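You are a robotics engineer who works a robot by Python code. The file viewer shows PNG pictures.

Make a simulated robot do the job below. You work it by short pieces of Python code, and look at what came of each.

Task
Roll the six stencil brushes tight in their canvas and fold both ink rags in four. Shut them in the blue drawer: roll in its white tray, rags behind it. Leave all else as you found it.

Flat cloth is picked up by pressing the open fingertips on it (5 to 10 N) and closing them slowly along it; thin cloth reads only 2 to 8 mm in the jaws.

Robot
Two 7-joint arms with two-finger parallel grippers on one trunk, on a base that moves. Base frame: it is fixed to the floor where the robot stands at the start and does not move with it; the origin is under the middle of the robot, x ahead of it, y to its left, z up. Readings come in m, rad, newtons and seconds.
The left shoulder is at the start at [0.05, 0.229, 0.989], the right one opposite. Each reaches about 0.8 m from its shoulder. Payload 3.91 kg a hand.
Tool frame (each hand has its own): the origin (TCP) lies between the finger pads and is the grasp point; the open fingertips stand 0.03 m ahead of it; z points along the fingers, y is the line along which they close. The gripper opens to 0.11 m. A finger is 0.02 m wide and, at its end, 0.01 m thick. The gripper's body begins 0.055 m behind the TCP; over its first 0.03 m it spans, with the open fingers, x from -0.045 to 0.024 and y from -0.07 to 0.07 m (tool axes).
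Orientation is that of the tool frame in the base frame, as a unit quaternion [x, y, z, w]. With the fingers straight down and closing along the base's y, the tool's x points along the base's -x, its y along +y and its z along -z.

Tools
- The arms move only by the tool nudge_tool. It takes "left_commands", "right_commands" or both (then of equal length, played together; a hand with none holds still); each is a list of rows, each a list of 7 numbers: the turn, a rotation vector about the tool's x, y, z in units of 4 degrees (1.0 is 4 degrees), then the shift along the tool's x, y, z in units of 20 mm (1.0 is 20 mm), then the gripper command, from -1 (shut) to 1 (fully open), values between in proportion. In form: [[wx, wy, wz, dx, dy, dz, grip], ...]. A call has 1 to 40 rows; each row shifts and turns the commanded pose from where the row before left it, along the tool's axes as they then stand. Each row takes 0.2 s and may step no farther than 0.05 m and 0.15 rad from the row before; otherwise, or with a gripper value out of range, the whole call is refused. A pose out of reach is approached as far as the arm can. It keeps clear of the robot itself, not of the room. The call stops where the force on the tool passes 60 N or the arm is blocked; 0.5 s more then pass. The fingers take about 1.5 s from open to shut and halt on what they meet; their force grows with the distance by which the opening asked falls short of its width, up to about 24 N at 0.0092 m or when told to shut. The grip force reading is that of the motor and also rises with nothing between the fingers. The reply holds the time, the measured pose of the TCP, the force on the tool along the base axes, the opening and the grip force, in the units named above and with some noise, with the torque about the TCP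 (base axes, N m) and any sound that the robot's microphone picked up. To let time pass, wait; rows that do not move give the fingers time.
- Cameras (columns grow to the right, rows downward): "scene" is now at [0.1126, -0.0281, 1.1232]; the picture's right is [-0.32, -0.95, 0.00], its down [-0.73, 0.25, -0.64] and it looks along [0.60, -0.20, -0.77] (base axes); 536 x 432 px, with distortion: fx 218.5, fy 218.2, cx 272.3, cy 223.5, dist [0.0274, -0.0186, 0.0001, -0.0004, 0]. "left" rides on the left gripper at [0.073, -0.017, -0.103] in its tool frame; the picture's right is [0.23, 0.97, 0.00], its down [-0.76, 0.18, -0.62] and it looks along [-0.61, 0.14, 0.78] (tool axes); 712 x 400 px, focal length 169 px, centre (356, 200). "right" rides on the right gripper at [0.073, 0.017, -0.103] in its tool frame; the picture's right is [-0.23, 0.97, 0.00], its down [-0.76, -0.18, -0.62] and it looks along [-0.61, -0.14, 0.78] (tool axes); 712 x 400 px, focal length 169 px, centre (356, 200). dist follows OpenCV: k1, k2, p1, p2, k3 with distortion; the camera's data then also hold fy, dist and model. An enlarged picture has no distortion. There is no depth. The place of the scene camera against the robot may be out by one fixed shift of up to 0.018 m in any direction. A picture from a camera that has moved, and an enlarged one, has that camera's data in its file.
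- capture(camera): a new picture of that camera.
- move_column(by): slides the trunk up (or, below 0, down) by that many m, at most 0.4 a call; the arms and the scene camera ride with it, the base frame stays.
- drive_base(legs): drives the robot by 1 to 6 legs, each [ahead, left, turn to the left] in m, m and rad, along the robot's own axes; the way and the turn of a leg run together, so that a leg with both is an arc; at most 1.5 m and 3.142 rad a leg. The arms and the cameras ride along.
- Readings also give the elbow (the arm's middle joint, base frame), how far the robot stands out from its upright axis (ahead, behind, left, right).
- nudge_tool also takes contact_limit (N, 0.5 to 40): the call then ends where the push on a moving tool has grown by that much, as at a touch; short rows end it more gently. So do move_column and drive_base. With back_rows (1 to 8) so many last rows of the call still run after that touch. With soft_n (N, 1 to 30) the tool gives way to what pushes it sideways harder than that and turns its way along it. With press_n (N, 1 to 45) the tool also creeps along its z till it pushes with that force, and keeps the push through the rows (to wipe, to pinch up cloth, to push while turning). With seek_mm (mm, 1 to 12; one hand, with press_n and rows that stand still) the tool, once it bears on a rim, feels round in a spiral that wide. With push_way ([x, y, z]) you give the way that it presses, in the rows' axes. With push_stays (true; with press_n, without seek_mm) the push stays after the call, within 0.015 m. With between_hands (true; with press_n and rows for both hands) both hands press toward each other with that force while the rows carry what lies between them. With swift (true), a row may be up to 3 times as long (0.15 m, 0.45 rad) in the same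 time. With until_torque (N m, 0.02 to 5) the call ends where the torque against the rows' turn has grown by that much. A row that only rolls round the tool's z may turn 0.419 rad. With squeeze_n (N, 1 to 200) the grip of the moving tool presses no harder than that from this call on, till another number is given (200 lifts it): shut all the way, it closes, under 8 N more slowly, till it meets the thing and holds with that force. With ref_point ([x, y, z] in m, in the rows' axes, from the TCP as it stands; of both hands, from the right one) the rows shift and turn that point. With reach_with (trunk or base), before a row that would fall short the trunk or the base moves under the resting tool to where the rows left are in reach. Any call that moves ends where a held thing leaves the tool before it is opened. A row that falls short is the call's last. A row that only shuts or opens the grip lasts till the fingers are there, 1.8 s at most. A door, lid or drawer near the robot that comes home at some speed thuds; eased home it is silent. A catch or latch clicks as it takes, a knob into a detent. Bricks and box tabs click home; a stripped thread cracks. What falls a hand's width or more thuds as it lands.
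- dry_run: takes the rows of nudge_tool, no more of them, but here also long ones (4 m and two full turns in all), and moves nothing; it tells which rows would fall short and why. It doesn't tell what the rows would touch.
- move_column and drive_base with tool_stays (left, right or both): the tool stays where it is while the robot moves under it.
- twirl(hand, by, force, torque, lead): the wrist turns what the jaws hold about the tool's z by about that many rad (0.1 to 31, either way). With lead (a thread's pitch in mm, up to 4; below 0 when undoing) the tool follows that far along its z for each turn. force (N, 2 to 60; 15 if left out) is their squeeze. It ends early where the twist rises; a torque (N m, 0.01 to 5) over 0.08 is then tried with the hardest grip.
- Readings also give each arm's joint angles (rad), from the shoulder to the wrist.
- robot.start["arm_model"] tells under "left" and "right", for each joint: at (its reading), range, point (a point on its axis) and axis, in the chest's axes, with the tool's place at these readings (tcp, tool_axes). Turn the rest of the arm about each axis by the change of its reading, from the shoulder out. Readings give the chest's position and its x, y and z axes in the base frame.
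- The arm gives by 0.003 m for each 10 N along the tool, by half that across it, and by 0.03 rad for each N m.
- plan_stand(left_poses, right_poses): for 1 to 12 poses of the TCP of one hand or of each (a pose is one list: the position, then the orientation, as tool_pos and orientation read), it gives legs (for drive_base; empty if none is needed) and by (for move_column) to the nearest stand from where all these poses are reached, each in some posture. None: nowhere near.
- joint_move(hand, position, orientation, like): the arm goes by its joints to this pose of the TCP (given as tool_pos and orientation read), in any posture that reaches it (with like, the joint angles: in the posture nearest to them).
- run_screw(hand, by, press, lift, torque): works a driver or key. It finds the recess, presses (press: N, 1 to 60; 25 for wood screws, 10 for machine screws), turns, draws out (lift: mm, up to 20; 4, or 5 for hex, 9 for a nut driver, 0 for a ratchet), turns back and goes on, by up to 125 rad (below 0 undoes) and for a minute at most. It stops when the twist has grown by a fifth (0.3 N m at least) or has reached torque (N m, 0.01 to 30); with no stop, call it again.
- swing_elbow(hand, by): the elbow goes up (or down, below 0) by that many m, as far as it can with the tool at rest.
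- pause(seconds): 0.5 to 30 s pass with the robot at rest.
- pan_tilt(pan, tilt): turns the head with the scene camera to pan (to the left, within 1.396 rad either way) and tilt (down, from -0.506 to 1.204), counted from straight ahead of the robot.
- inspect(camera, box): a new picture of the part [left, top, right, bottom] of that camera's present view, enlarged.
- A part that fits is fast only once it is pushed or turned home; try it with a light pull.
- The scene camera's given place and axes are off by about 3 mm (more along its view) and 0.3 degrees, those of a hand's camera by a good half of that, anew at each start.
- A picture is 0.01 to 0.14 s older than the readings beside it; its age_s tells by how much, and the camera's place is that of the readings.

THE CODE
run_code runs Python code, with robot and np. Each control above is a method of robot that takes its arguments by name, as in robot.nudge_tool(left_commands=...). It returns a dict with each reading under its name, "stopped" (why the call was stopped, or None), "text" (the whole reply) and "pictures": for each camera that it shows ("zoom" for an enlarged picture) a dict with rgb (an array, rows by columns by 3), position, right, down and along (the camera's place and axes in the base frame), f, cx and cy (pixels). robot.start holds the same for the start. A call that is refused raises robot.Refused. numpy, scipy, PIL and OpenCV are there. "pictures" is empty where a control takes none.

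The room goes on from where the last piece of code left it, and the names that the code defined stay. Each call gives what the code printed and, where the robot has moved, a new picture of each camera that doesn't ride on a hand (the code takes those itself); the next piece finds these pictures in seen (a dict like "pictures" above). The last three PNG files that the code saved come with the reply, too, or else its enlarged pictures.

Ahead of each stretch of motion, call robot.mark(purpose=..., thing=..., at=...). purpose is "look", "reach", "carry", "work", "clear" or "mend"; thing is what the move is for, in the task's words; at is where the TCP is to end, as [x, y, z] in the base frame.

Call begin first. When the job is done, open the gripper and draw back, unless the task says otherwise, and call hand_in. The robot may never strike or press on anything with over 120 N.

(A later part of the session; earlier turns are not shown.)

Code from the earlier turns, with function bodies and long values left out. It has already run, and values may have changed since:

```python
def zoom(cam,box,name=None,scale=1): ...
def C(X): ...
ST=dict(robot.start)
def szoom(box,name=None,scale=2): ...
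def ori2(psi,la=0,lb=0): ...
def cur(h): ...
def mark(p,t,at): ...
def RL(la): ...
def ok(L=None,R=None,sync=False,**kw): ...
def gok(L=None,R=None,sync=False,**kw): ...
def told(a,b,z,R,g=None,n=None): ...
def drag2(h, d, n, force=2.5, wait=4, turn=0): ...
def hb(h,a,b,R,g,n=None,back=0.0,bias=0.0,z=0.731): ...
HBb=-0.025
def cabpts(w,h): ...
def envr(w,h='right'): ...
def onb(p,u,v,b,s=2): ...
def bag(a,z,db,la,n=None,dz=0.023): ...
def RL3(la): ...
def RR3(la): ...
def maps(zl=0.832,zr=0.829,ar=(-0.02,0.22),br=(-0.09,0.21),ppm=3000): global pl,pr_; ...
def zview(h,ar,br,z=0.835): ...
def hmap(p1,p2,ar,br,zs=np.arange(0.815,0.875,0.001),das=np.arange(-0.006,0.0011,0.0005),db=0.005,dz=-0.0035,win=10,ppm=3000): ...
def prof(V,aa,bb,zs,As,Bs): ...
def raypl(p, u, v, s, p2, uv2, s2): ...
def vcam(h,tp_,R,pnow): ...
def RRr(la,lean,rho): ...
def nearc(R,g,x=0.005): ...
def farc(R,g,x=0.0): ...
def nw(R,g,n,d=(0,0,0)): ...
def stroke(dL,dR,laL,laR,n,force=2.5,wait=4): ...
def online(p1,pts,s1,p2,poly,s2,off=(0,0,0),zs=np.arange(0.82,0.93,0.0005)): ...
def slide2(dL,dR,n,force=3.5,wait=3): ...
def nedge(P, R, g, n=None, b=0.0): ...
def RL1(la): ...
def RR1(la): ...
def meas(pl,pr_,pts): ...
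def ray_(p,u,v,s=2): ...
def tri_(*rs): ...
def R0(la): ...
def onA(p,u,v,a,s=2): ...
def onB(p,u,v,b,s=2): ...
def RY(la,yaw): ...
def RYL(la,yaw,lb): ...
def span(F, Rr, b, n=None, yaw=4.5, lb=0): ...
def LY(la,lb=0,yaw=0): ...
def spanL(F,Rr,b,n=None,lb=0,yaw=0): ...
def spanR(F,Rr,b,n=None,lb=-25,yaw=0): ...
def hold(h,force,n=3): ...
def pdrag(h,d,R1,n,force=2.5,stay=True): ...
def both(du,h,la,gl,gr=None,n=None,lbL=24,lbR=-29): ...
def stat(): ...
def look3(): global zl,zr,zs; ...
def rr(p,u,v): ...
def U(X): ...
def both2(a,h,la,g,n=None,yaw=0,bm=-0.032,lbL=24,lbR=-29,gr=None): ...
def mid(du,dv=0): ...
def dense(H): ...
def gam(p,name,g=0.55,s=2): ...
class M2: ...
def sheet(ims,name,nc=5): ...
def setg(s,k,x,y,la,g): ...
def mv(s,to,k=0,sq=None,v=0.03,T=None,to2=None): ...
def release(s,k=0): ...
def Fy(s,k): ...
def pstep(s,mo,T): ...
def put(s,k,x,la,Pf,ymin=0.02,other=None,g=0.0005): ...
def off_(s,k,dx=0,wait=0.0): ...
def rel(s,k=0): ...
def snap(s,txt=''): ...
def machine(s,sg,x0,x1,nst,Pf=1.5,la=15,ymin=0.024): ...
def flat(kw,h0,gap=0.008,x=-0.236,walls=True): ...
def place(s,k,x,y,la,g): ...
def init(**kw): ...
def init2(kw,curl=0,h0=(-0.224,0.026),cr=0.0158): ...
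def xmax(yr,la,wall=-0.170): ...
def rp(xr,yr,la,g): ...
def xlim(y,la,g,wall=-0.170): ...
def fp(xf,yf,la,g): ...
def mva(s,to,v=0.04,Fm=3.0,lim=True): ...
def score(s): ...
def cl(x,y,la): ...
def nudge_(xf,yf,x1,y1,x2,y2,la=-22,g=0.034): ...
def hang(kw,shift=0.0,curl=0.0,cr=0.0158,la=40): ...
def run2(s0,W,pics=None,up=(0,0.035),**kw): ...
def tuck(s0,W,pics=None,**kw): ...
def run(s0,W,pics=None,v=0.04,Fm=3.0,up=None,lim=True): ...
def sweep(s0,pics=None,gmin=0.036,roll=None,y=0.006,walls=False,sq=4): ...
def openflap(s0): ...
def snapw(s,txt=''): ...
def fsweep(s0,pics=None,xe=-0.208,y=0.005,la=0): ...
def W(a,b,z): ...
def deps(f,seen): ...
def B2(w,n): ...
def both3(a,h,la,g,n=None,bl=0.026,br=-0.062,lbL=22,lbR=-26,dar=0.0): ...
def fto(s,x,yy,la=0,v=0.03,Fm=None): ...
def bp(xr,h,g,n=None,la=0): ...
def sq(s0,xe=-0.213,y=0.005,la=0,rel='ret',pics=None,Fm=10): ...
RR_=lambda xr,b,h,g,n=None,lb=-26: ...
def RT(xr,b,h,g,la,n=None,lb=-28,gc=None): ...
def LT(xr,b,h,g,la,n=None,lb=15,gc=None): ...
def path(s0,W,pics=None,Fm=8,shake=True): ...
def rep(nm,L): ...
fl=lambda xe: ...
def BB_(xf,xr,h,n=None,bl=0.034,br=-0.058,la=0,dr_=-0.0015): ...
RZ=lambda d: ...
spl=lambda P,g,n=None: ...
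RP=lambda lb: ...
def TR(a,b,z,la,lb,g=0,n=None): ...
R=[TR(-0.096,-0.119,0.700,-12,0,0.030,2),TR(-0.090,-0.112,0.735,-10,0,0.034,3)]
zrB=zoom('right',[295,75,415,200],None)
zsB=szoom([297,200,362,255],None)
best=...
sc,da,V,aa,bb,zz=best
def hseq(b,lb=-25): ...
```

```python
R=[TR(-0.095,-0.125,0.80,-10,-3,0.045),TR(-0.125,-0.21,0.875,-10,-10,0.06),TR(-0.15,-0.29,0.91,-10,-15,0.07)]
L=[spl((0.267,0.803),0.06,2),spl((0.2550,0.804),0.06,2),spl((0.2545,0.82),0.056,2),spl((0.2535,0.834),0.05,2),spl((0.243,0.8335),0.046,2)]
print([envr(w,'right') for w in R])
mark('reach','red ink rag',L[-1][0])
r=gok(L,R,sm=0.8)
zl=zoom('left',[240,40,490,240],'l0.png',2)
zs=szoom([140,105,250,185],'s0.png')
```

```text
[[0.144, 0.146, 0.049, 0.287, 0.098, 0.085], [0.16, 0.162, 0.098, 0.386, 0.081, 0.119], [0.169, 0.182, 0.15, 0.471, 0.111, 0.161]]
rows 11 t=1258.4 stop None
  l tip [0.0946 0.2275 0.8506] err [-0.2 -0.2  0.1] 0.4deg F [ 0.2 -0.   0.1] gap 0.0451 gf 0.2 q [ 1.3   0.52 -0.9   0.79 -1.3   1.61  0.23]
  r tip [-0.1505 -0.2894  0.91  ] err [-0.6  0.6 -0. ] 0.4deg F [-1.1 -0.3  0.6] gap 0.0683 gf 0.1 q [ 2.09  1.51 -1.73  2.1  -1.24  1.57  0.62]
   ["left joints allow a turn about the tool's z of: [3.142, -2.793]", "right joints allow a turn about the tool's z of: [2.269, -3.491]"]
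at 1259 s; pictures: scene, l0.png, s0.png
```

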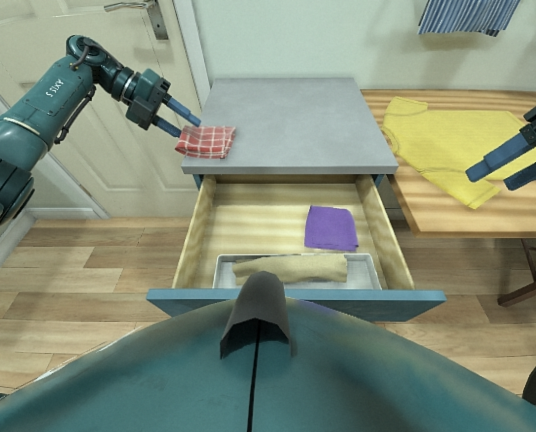

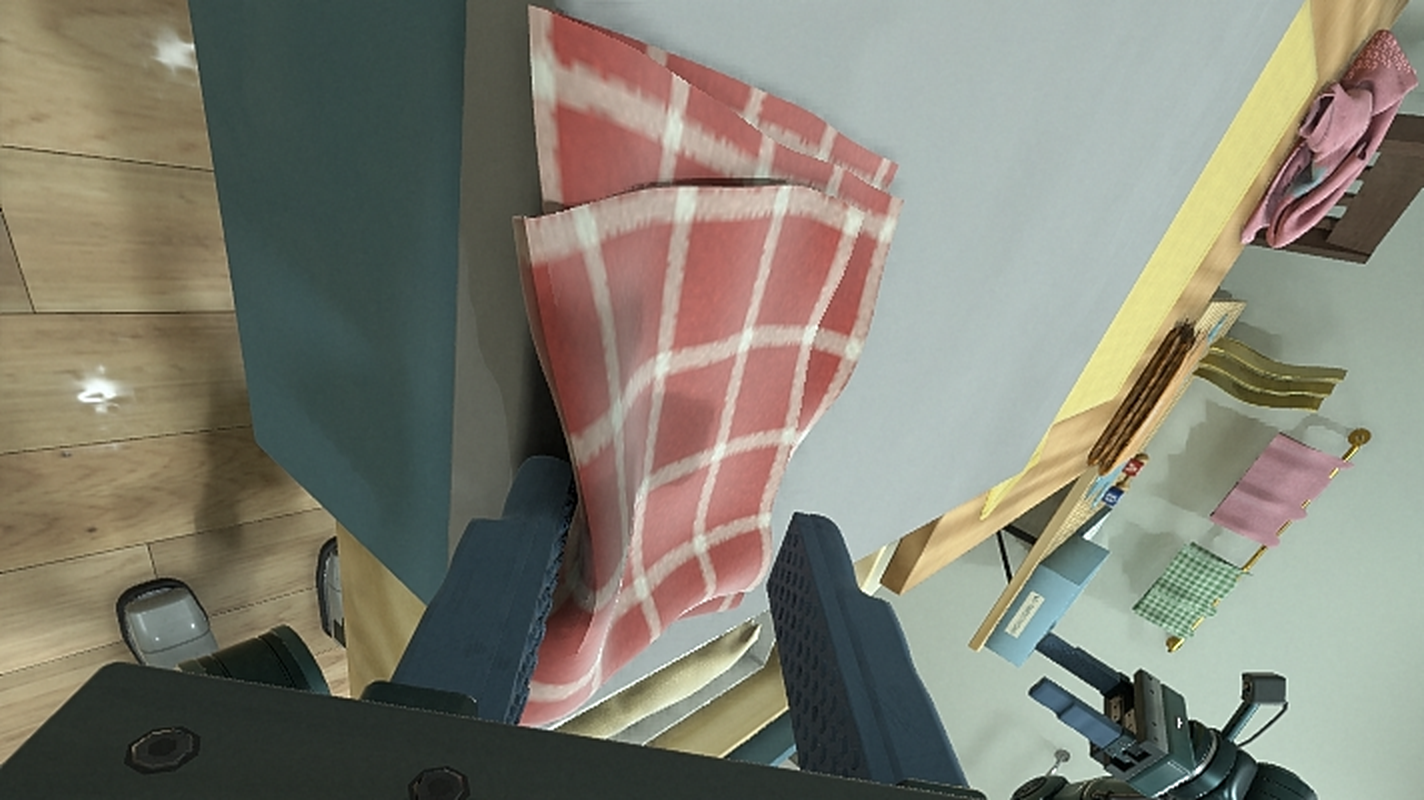

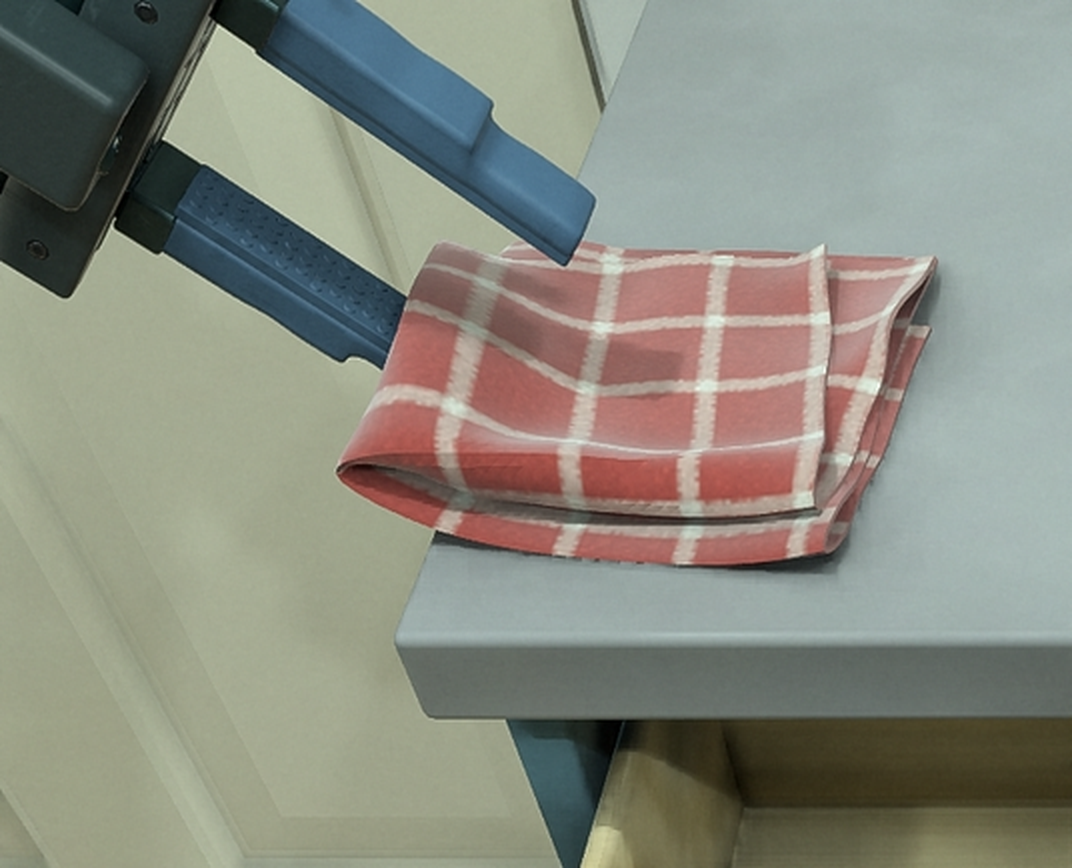

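```python
w=spl((0.2400,0.8330),0.008,5)
L=[w,(w[0],w[1],0.0,3)]
r=gok(L,None,sm=0.8,squeeze_n=15)
zl=zoom('left',[240,40,490,240],'l0.png',2)
zs=szoom([140,105,250,185],'s0.png')
```

```text
rows 9 t=1261.3 stop None
  l tip [0.0949 0.2372 0.8363] err [-0.3 -0.   0.3] 0.4deg F [ 0.3 -0.1  0.1] gap 0.0036 gf 15.0 q [ 1.28  0.54 -0.89  0.78 -1.29  1.6   0.19]
   ["left joints allow a turn about the tool's z of: [3.142, -2.793]"]
at 1261 s; pictures: scene, l0.png, s0.png
```

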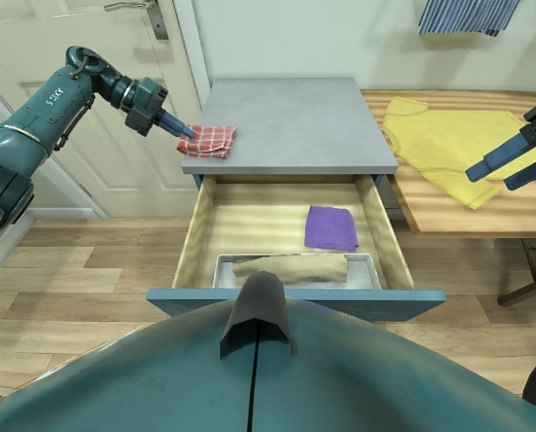

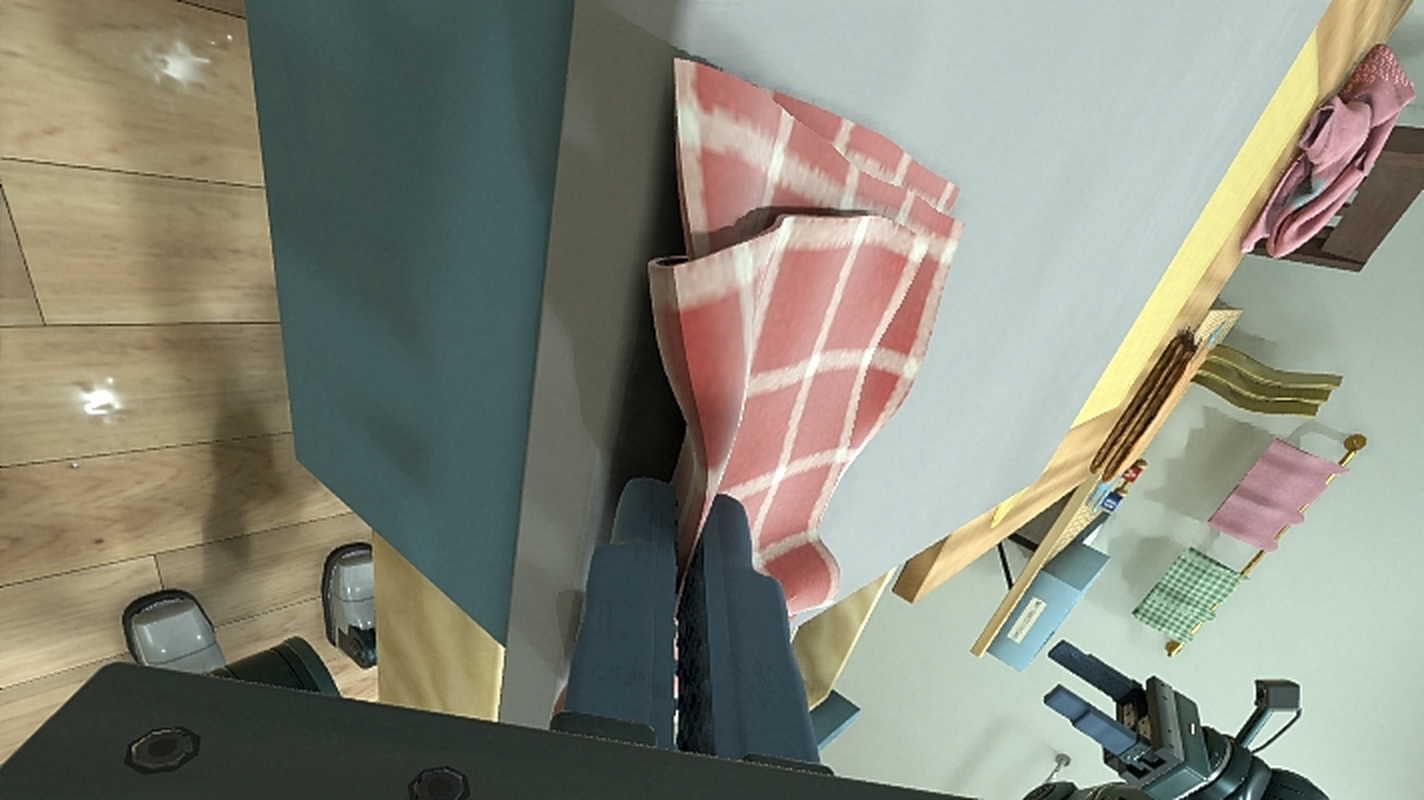

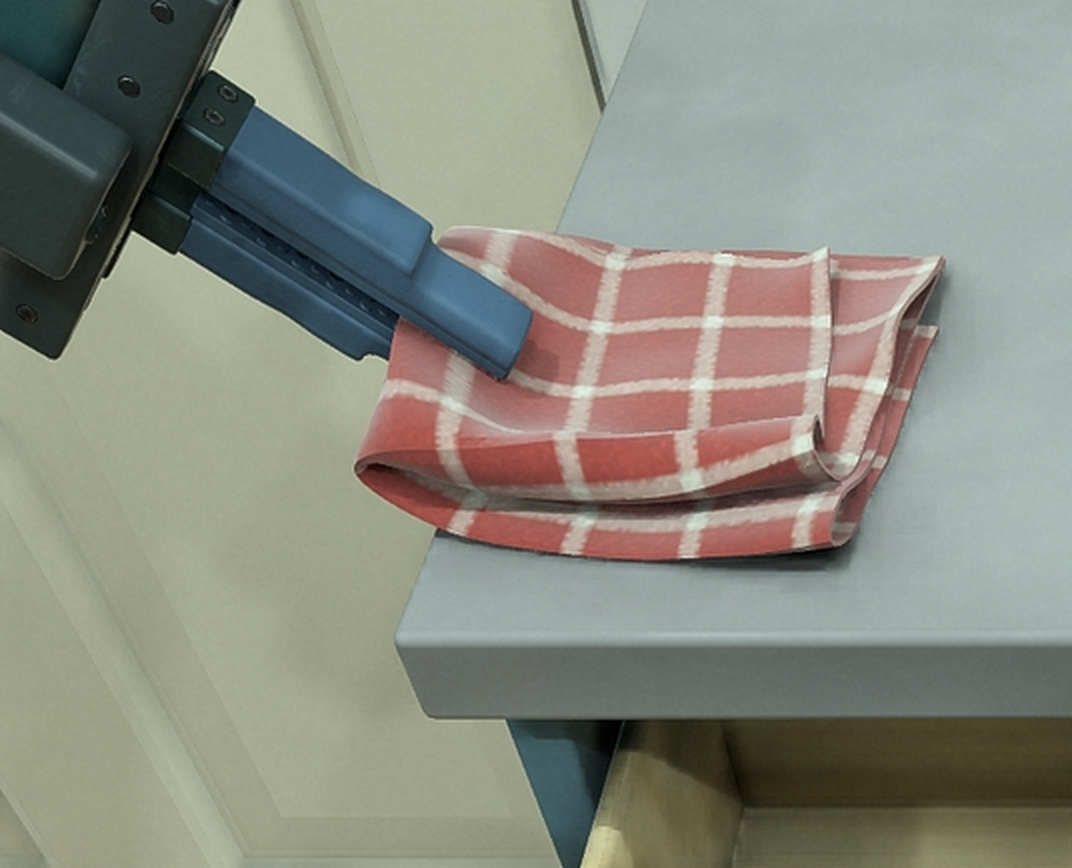

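```python
def TL(a,b,z,la,lb,g=0,n=None): return told(a,b,z,ori2(0,la,lb),g,n)
L=[TL(0.095,0.230,0.868,0,46),TL(0.094,0.198,0.918,0,40),TL(0.080,0.160,0.962,0,35),TL(-0.030,0.085,0.962,0,34),TL(-0.084,-0.020,0.905,-2,38),TL(-0.086,-0.068,0.835,-4,44)]
L2=[TL(-0.086,-0.050,0.808,-6,50),TL(-0.086,-0.010,0.784,-9,52),TL(-0.086,0.028,0.760,-13,48),TL(-0.086,0.058,0.728,-16,40),TL(-0.085,0.076,0.702,-16,30),TL(-0.085,0.086,0.692,-15,24)]
for w in L+L2: print(envr(w,'left'),np.vstack(cabpts(w,'left'))[:,2].min().round(3))
print(ok(L+L2,None,v=0.03))
```

```text
[0.35, 0.352, 0.438, 0.088, 0.489, 0.022] 0.857
[0.368, 0.37, 0.421, 0.136, 0.469, 0.073] 0.908
[0.381, 0.378, 0.405, 0.184, 0.448, 0.118] 0.953
[0.285, 0.287, 0.341, 0.211, 0.381, 0.12] 0.954
[0.209, 0.209, 0.224, 0.195, 0.262, 0.096] 0.895
[0.163, 0.164, 0.146, 0.172, 0.191, 0.065] 0.824
[0.147, 0.143, 0.153, 0.125, 0.203, 0.029] 0.796
[0.139, 0.131, 0.187, 0.073, 0.241, 0.006] 0.771
[0.131, 0.123, 0.223, 0.038, 0.278, 0.002] 0.747
[0.118, 0.111, 0.252, 0.012, 0.307, 0.01] 0.716
[0.112, 0.105, 0.264, 0.006, 0.318, 0.014] 0.692
[0.112, 0.104, 0.262, 0.007, 0.317, 0.015] 0.684
True
at 1261 s; pictures: scene
```

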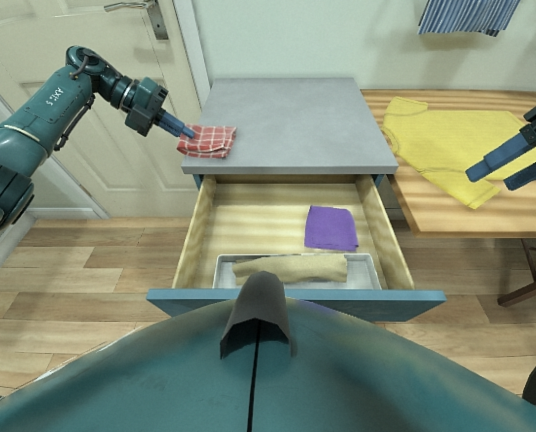

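```python
mark('carry','red ink rag',L[-1][0])
r=gok(L,None,v=0.026)
zl=zoom('left',[240,40,490,240],'l0.png',2)
zs=szoom([255,160,375,265],'s0.png')
```

```text
rows 22 t=1266.1 stop None
  l tip [-0.0856 -0.0678  0.8347] err [ 0.3  0.2 -0.3] 0.1deg F [0.1 0.  0.2] gap 0.0036 gf 15.1 q [ 1.18  0.35 -1.17  1.78 -1.74  1.13  1.26]
   ["left joints allow a turn about the tool's z of: [4.189, -1.745]"]
at 1266 s; pictures: scene, l0.png, s0.png
```

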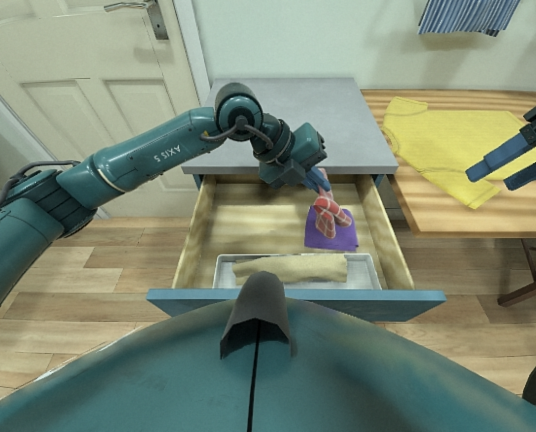

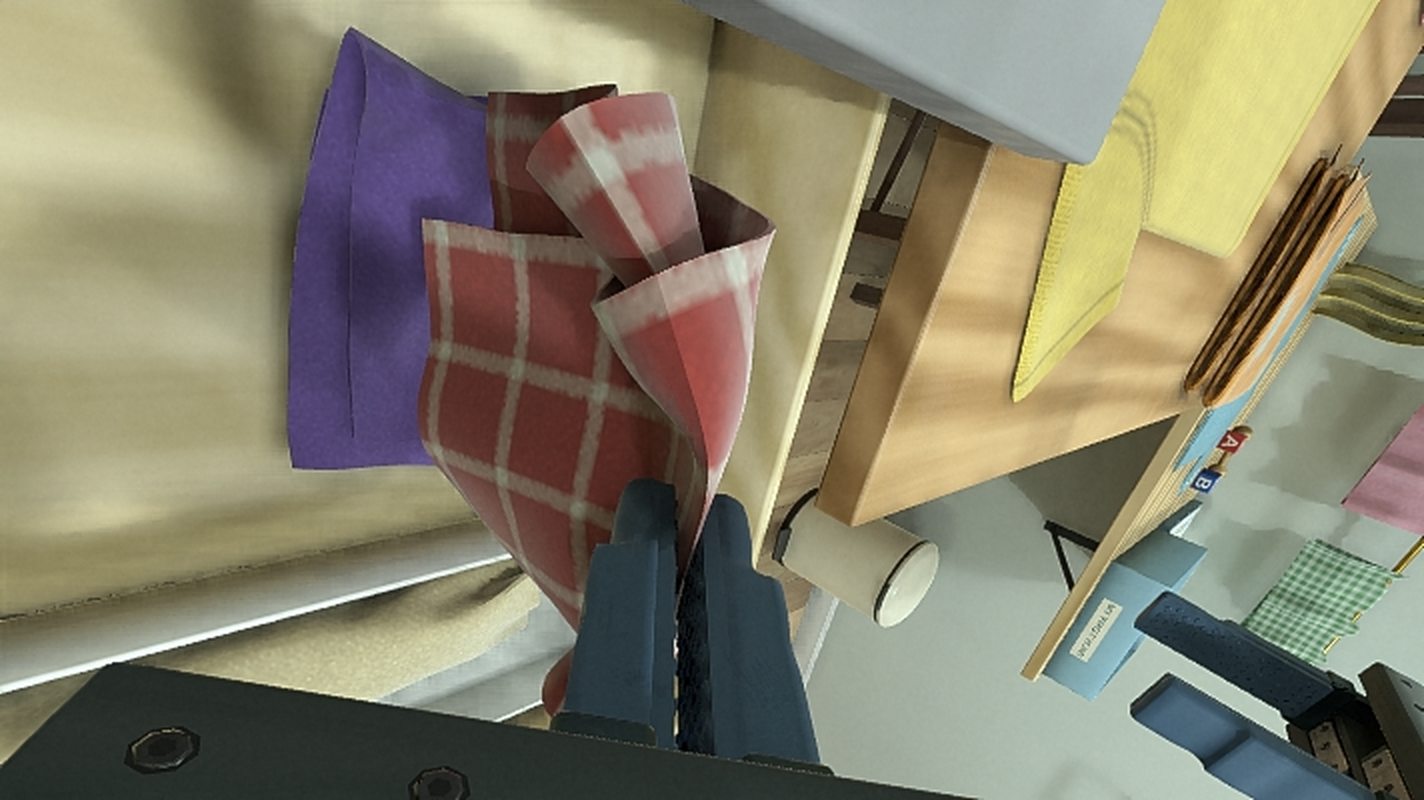

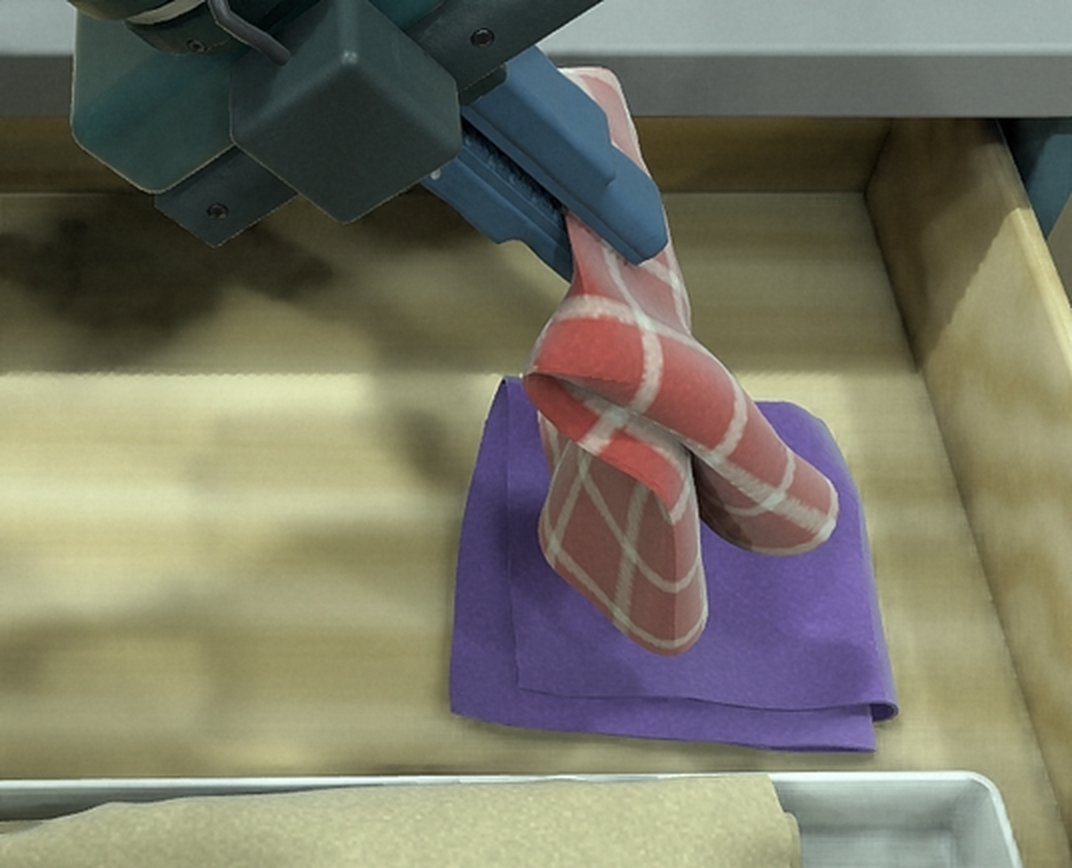

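```python
L2=[TL(-0.086,-0.058,0.806,-7,49),TL(-0.086,-0.022,0.784,-12,52),TL(-0.086,0.022,0.758,-16,49),TL(-0.086,0.054,0.724,-17,40),TL(-0.085,0.074,0.700,-16,30),TL(-0.085,0.085,0.691,-15,24)]
for w in L2: print(envr(w,'left'),np.vstack(cabpts(w,'left'))[:,2].min().round(3))
mark('carry','red ink rag',L2[-1][0])
r=gok(L2,None,v=0.014,sm=1.2)
zl=zoom('left',[240,40,490,240],'l0.png',2)
zs=szoom([215,180,375,285],'s0.png')
```

```text
[0.146, 0.142, 0.144, 0.132, 0.195, 0.03] 0.794
[0.137, 0.129, 0.175, 0.081, 0.229, 0.011] 0.77
[0.126, 0.119, 0.217, 0.037, 0.272, 0.005] 0.744
[0.115, 0.108, 0.248, 0.012, 0.303, 0.012] 0.712
[0.111, 0.104, 0.262, 0.007, 0.316, 0.014] 0.69
[0.112, 0.104, 0.261, 0.007, 0.316, 0.015] 0.683
rows 16 t=1269.7 stop None
  l tip [-0.0841  0.0849  0.6927] err [0.8 0.1 1.5] 0.6deg F [-0.3 -1.3  3.5] gap 0.0038 gf 14.4 q [ 0.96  0.68 -1.28  1.98 -2.13  1.16  1.16]
   ["left joints allow a turn about the tool's z of: [4.887, -2.618]"]
at 1270 s; pictures: scene, l0.png, s0.png
```

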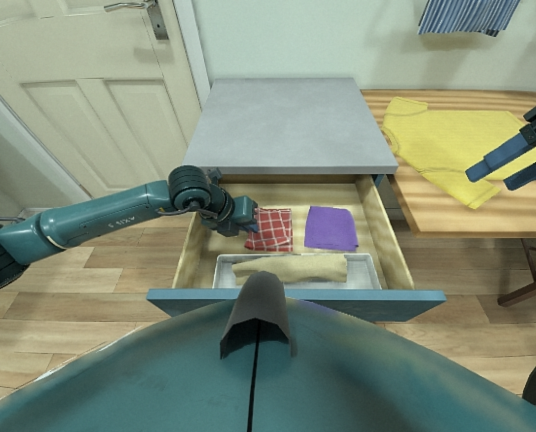

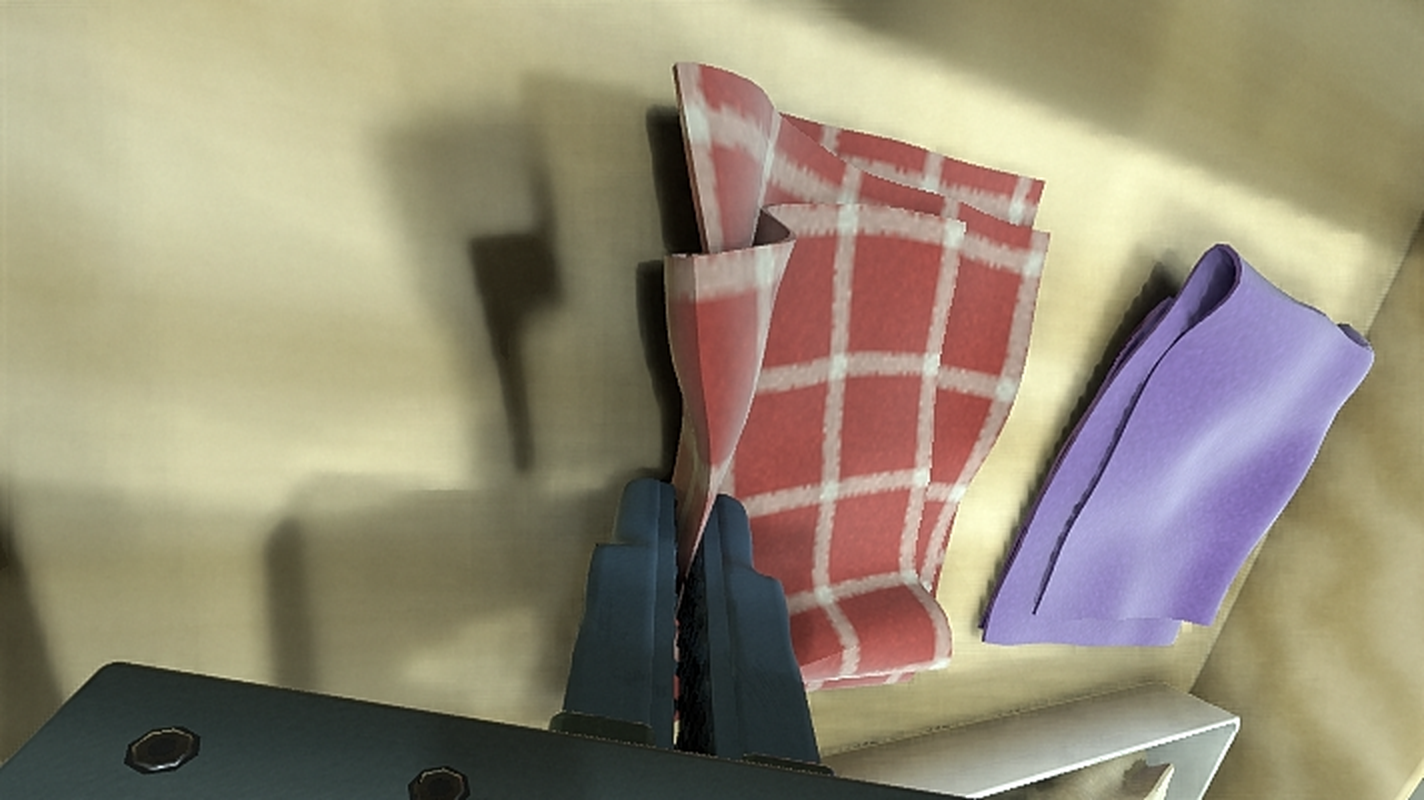

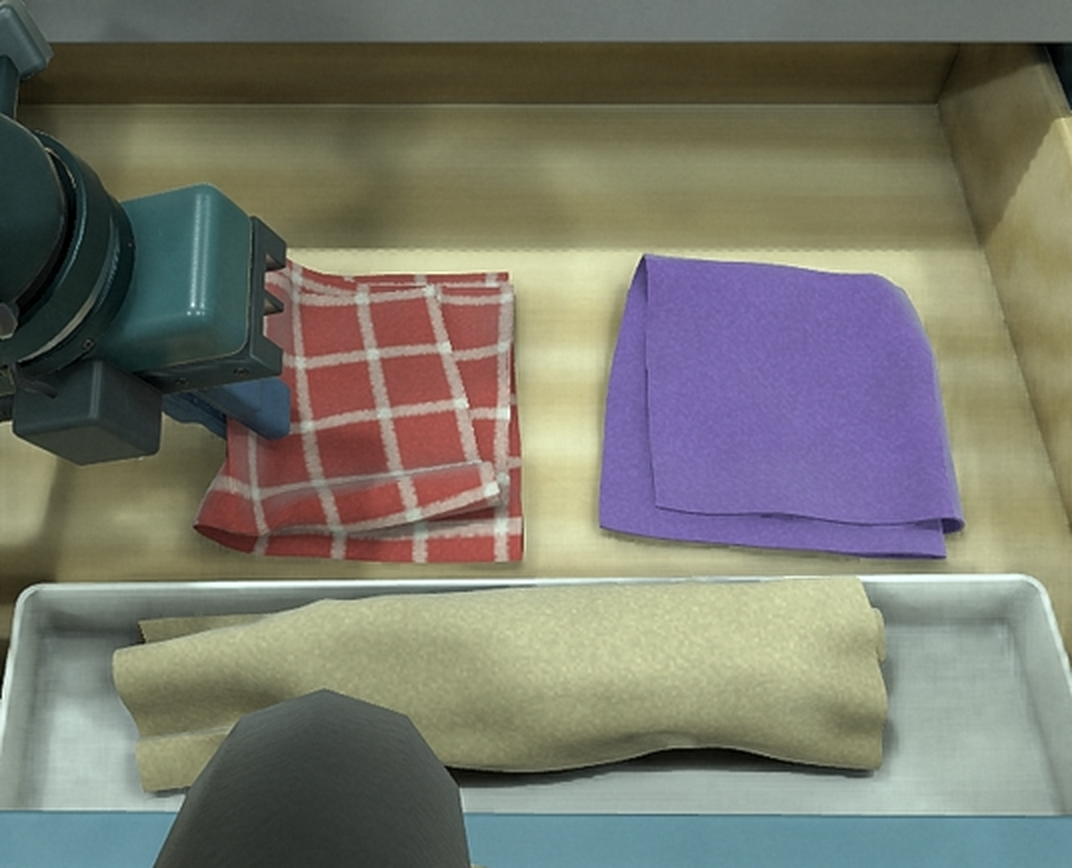

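```python
L=[TL(-0.085,0.085,0.697,-15,22,0.016,3),TL(-0.085,0.101,0.702,-14,10,0.052,5),TL(-0.085,0.105,0.735,-13,4,0.054,3),TL(-0.110,0.085,0.795,-10,4,0.045,3)]
for w in L: print(envr(w,'left'),np.vstack(cabpts(w,'left'))[:,2].min().round(3))
mark('clear','red ink rag',L[-1][0])
r=gok(L,None,v=0.016,sm=1.0)
zl=zoom('left',[260,60,470,230],'l0.png',2)
zs=szoom([205,180,385,300],'s0.png')
```

```text
[0.113, 0.106, 0.258, 0.012, 0.312, 0.015] 0.686
[0.117, 0.109, 0.252, 0.019, 0.307, 0.017] 0.693
[0.126, 0.118, 0.25, 0.043, 0.303, 0.039] 0.73
[0.128, 0.131, 0.25, 0.085, 0.296, 0.098] 0.791
rows 17 t=1273.6 stop None
  l tip [-0.1106  0.0849  0.7925] err [-0.5 -0.3 -2.5] 0.5deg F [-0.1 -0.1 -0.1] gap 0.0462 gf 0.0 q [ 1.29  0.45 -1.28  2.   -1.91  1.74  1.44]
   ["left joints allow a turn about the tool's z of: [4.538, -1.571]"]
at 1274 s; pictures: scene, l0.png, s0.png
```

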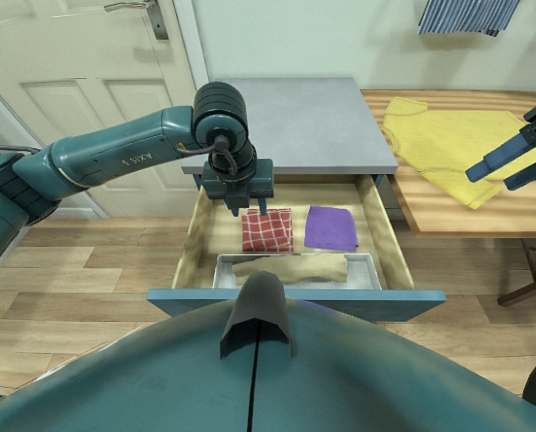

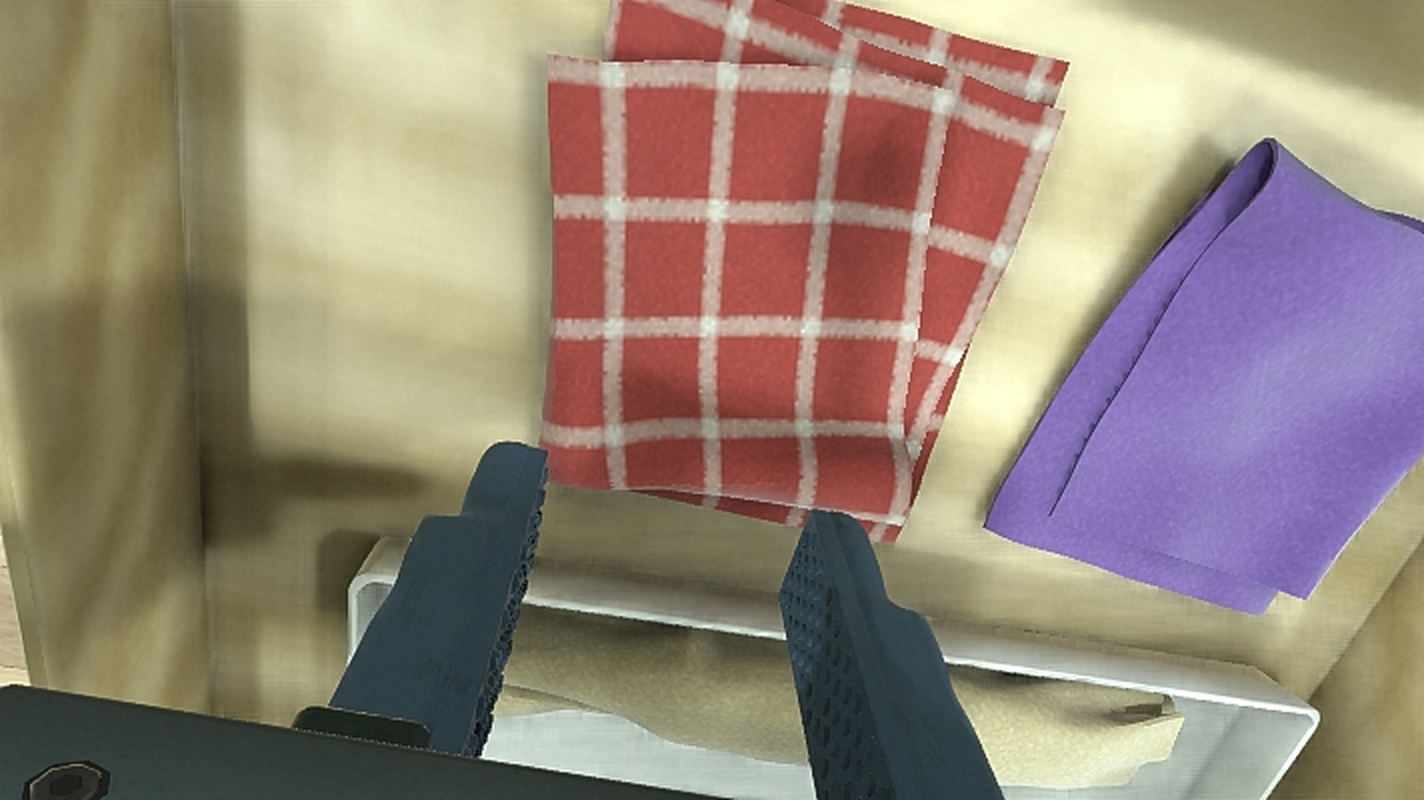

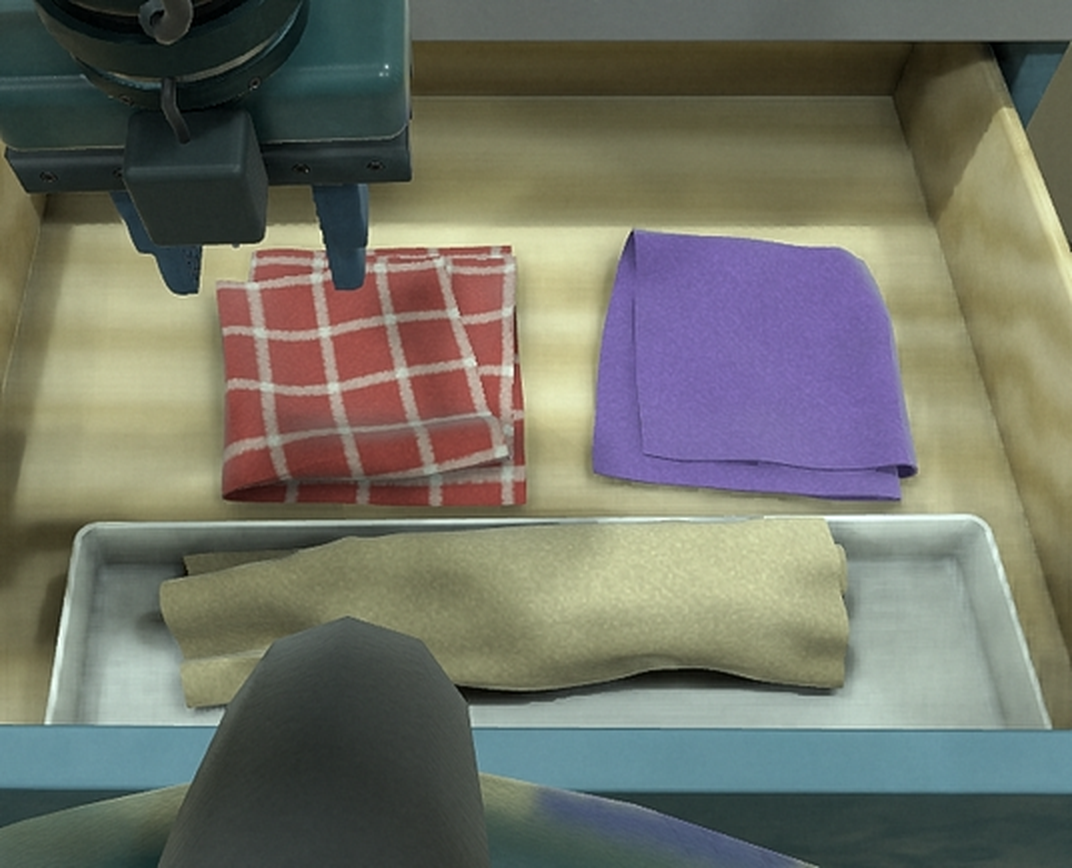

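```python
z2=zoom('left',[320,170,460,235],None);gam(z2,'l1.png',0.75,2)
z1=szoom([225,245,295,290],None);gam(z1,'s1.png',0.75,2)
z1=szoom([295,243,365,288],None);gam(z1,'s2.png',0.75,2)
WL=[told(-0.17,0.065,0.835,ori2(-25,-9,10),0.04),told(-0.26,0.015,0.85,ori2(-68,-9,21),0.038),told(-0.322,HBb+0.025,0.815,RL(-10),0.036),hb('left',-0.3275,HBb,RL(-10),0.036,back=0.03),hb('left',-0.3275,HBb,RL(-10),0.036,back=-0.002)]
SL=[hb('left',-0.034-x,HBb,RL(la),0.0,back=-0.002) for x,la in ((0.225,-15),(0.13,-25),(0.0,-40))]
for w in WL: print(envr(w,'left'),C(w[0]+0.03*w[1][:,2]))
print(ok(WL+SL,None,v=0.045,w=0.14))
```

```text
[0.092, 0.093, 0.244, 0.119, 0.296, 0.146] [-0.17   0.065  0.835]
[0.054, 0.074, 0.216, 0.176, 0.295, 0.225] [-0.26   0.015  0.85 ]
[0.024, 0.047, 0.204, 0.168, 0.29, 0.271] [-0.322  0.     0.815]
[0.005, 0.022, 0.18, 0.156, 0.276, 0.273] [-0.33   -0.0182  0.7453]
[0.0, 0.017, 0.166, 0.156, 0.262, 0.268] [-0.325  -0.0318  0.7167]
DRY: left hand would fall short: row 12 (row 12: joint 4 at its end (1 is at the shoulder); short by 0.021 m and 0.105 rad; another posture of the arm reaches the last pose; with reach_with the robot looks for a place from which the rows are in reach)
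False
at 1274 s; pictures: scene, l1.png, s1.png, s2.png
```

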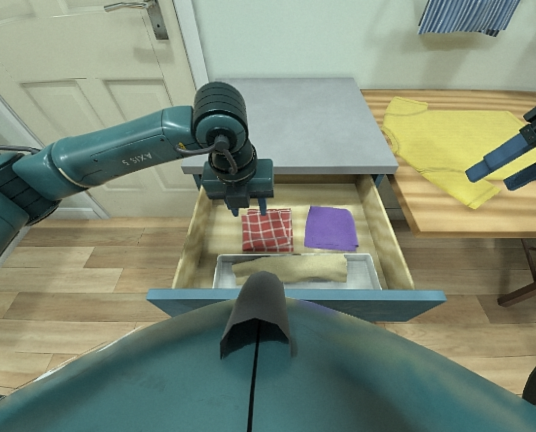

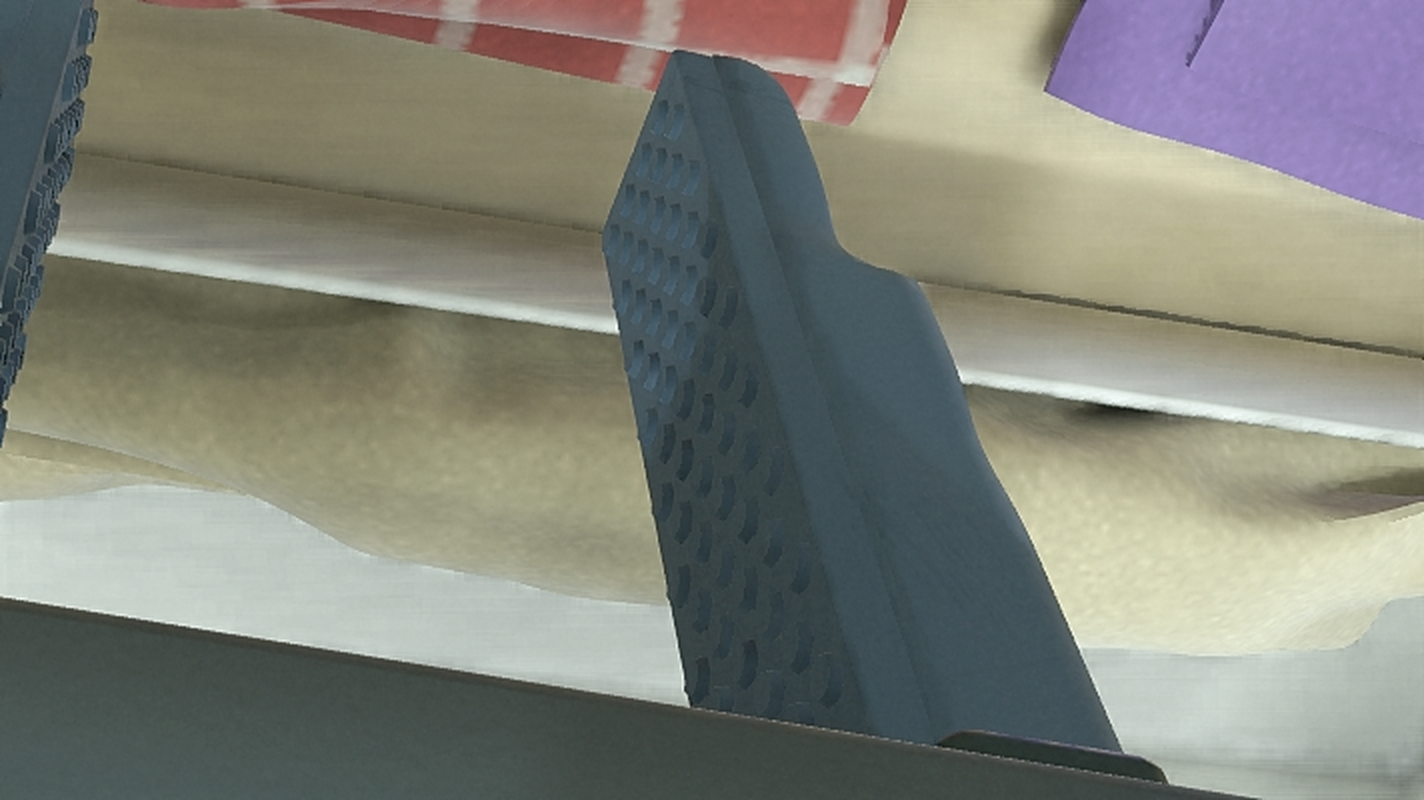

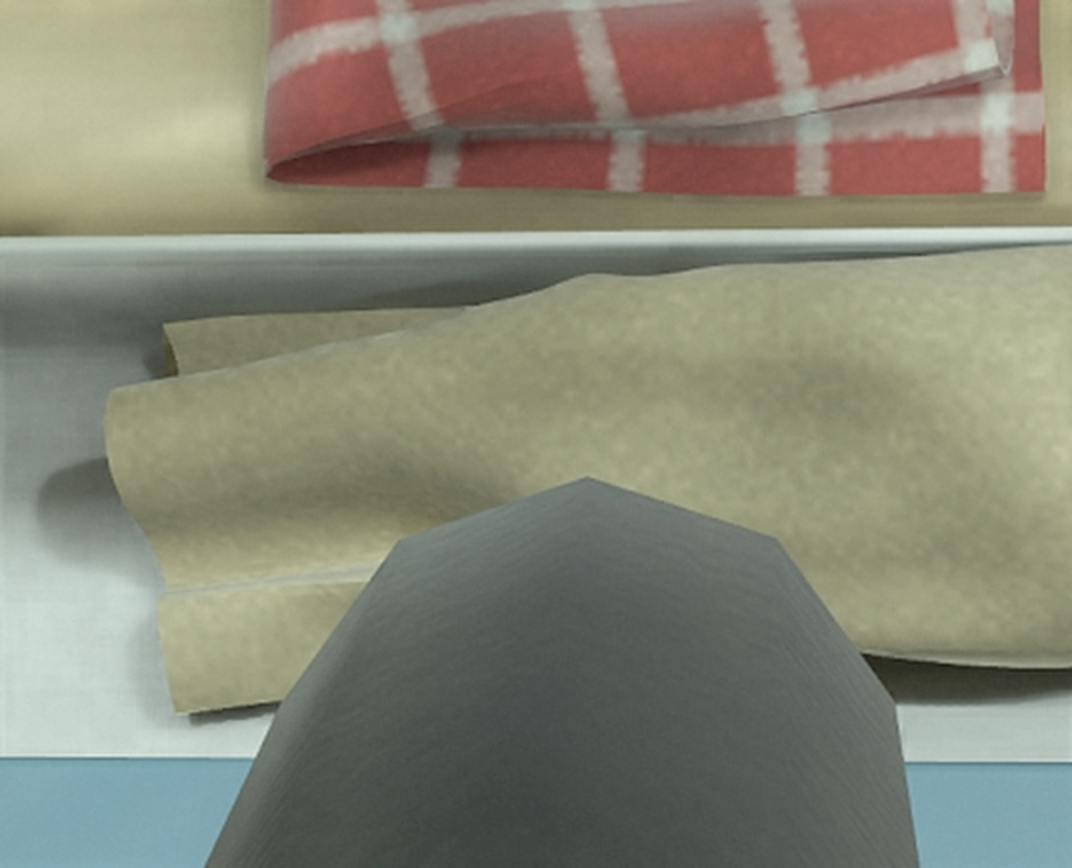

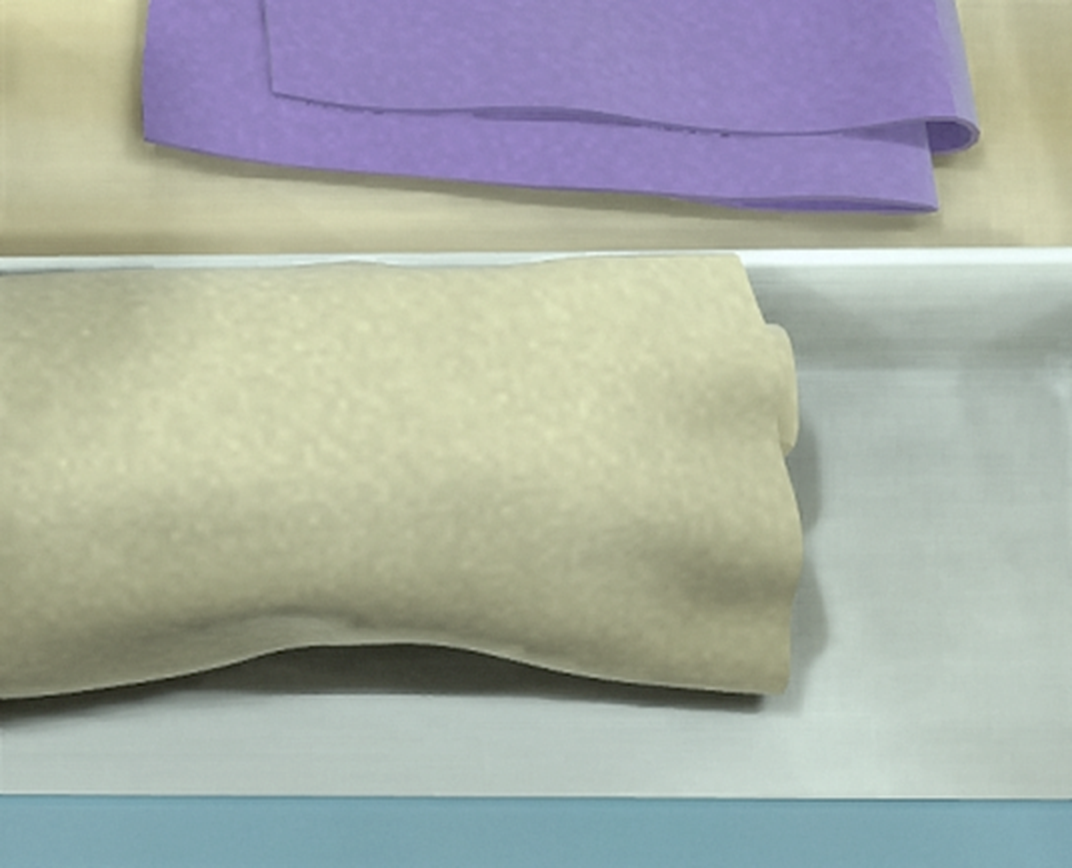

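```python
for la1,z1_,la2 in [(0,0.812,-4),(4,0.812,-3),(0,0.806,-6)]:
    WL=[told(-0.17,0.060,0.828,ori2(-25,-6,10),0.04),told(-0.255,0.005,0.832,ori2(-68,-2,21),0.034),told(-0.318,-0.010,z1_,RL(la1),0.030),told(-0.331,-0.012,0.780,RL(la2),0.030),hb('left',-0.3275,HBb,RL(-9),0.030,back=0.03),hb('left',-0.3275,HBb,RL(-10),0.030,back=-0.002)]
    print([envr(w,'left')[0] for w in WL],ok(WL,None,v=0.028))
```

```text
DRY: left hand would fall short: row 15, 16, 17, 18 (row 15: the arm would meet the robot's body; short by 0.011 m and 0.017 rad; no clear posture reaches the last pose from here; it does with the base -0.071 m ahead and 0.071 to the left; it does with the tool turned by [-0.244, 0.105, -0.052] rad about the base axes; with reach_with the robot looks for a place from which the rows are in reach)
[0.089, 0.038, 0.016, 0.009, 0.007, 0.0] False
DRY: left hand would fall short: row 15, 16, 17, 18 (row 15: the arm would meet the robot's body; short by 0.006 m and 0.017 rad; no clear posture reaches the last pose from here; it does with the base -0.071 m ahead and 0.071 to the left; it does with the tool turned by [-0.244, 0.105, -0.052] rad about the base axes; with reach_with the robot looks for a place from which the rows are in reach)
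[0.089, 0.038, 0.014, 0.009, 0.007, 0.0] False
DRY: left hand would fall short: row 15, 16, 17, 18 (row 15: the arm would meet the robot's body; short by 0.014 m and 0.035 rad; no clear posture reaches the last pose from here; it does with the base -0.071 m ahead and 0.071 to the left; it does with the tool turned by [-0.244, 0.105, -0.052] rad about the base axes; with reach_with the robot looks for a place from which the rows are in reach)
[0.089, 0.038, 0.01, 0.009, 0.007, 0.0] False
at 1274 s; pictures: scene
```

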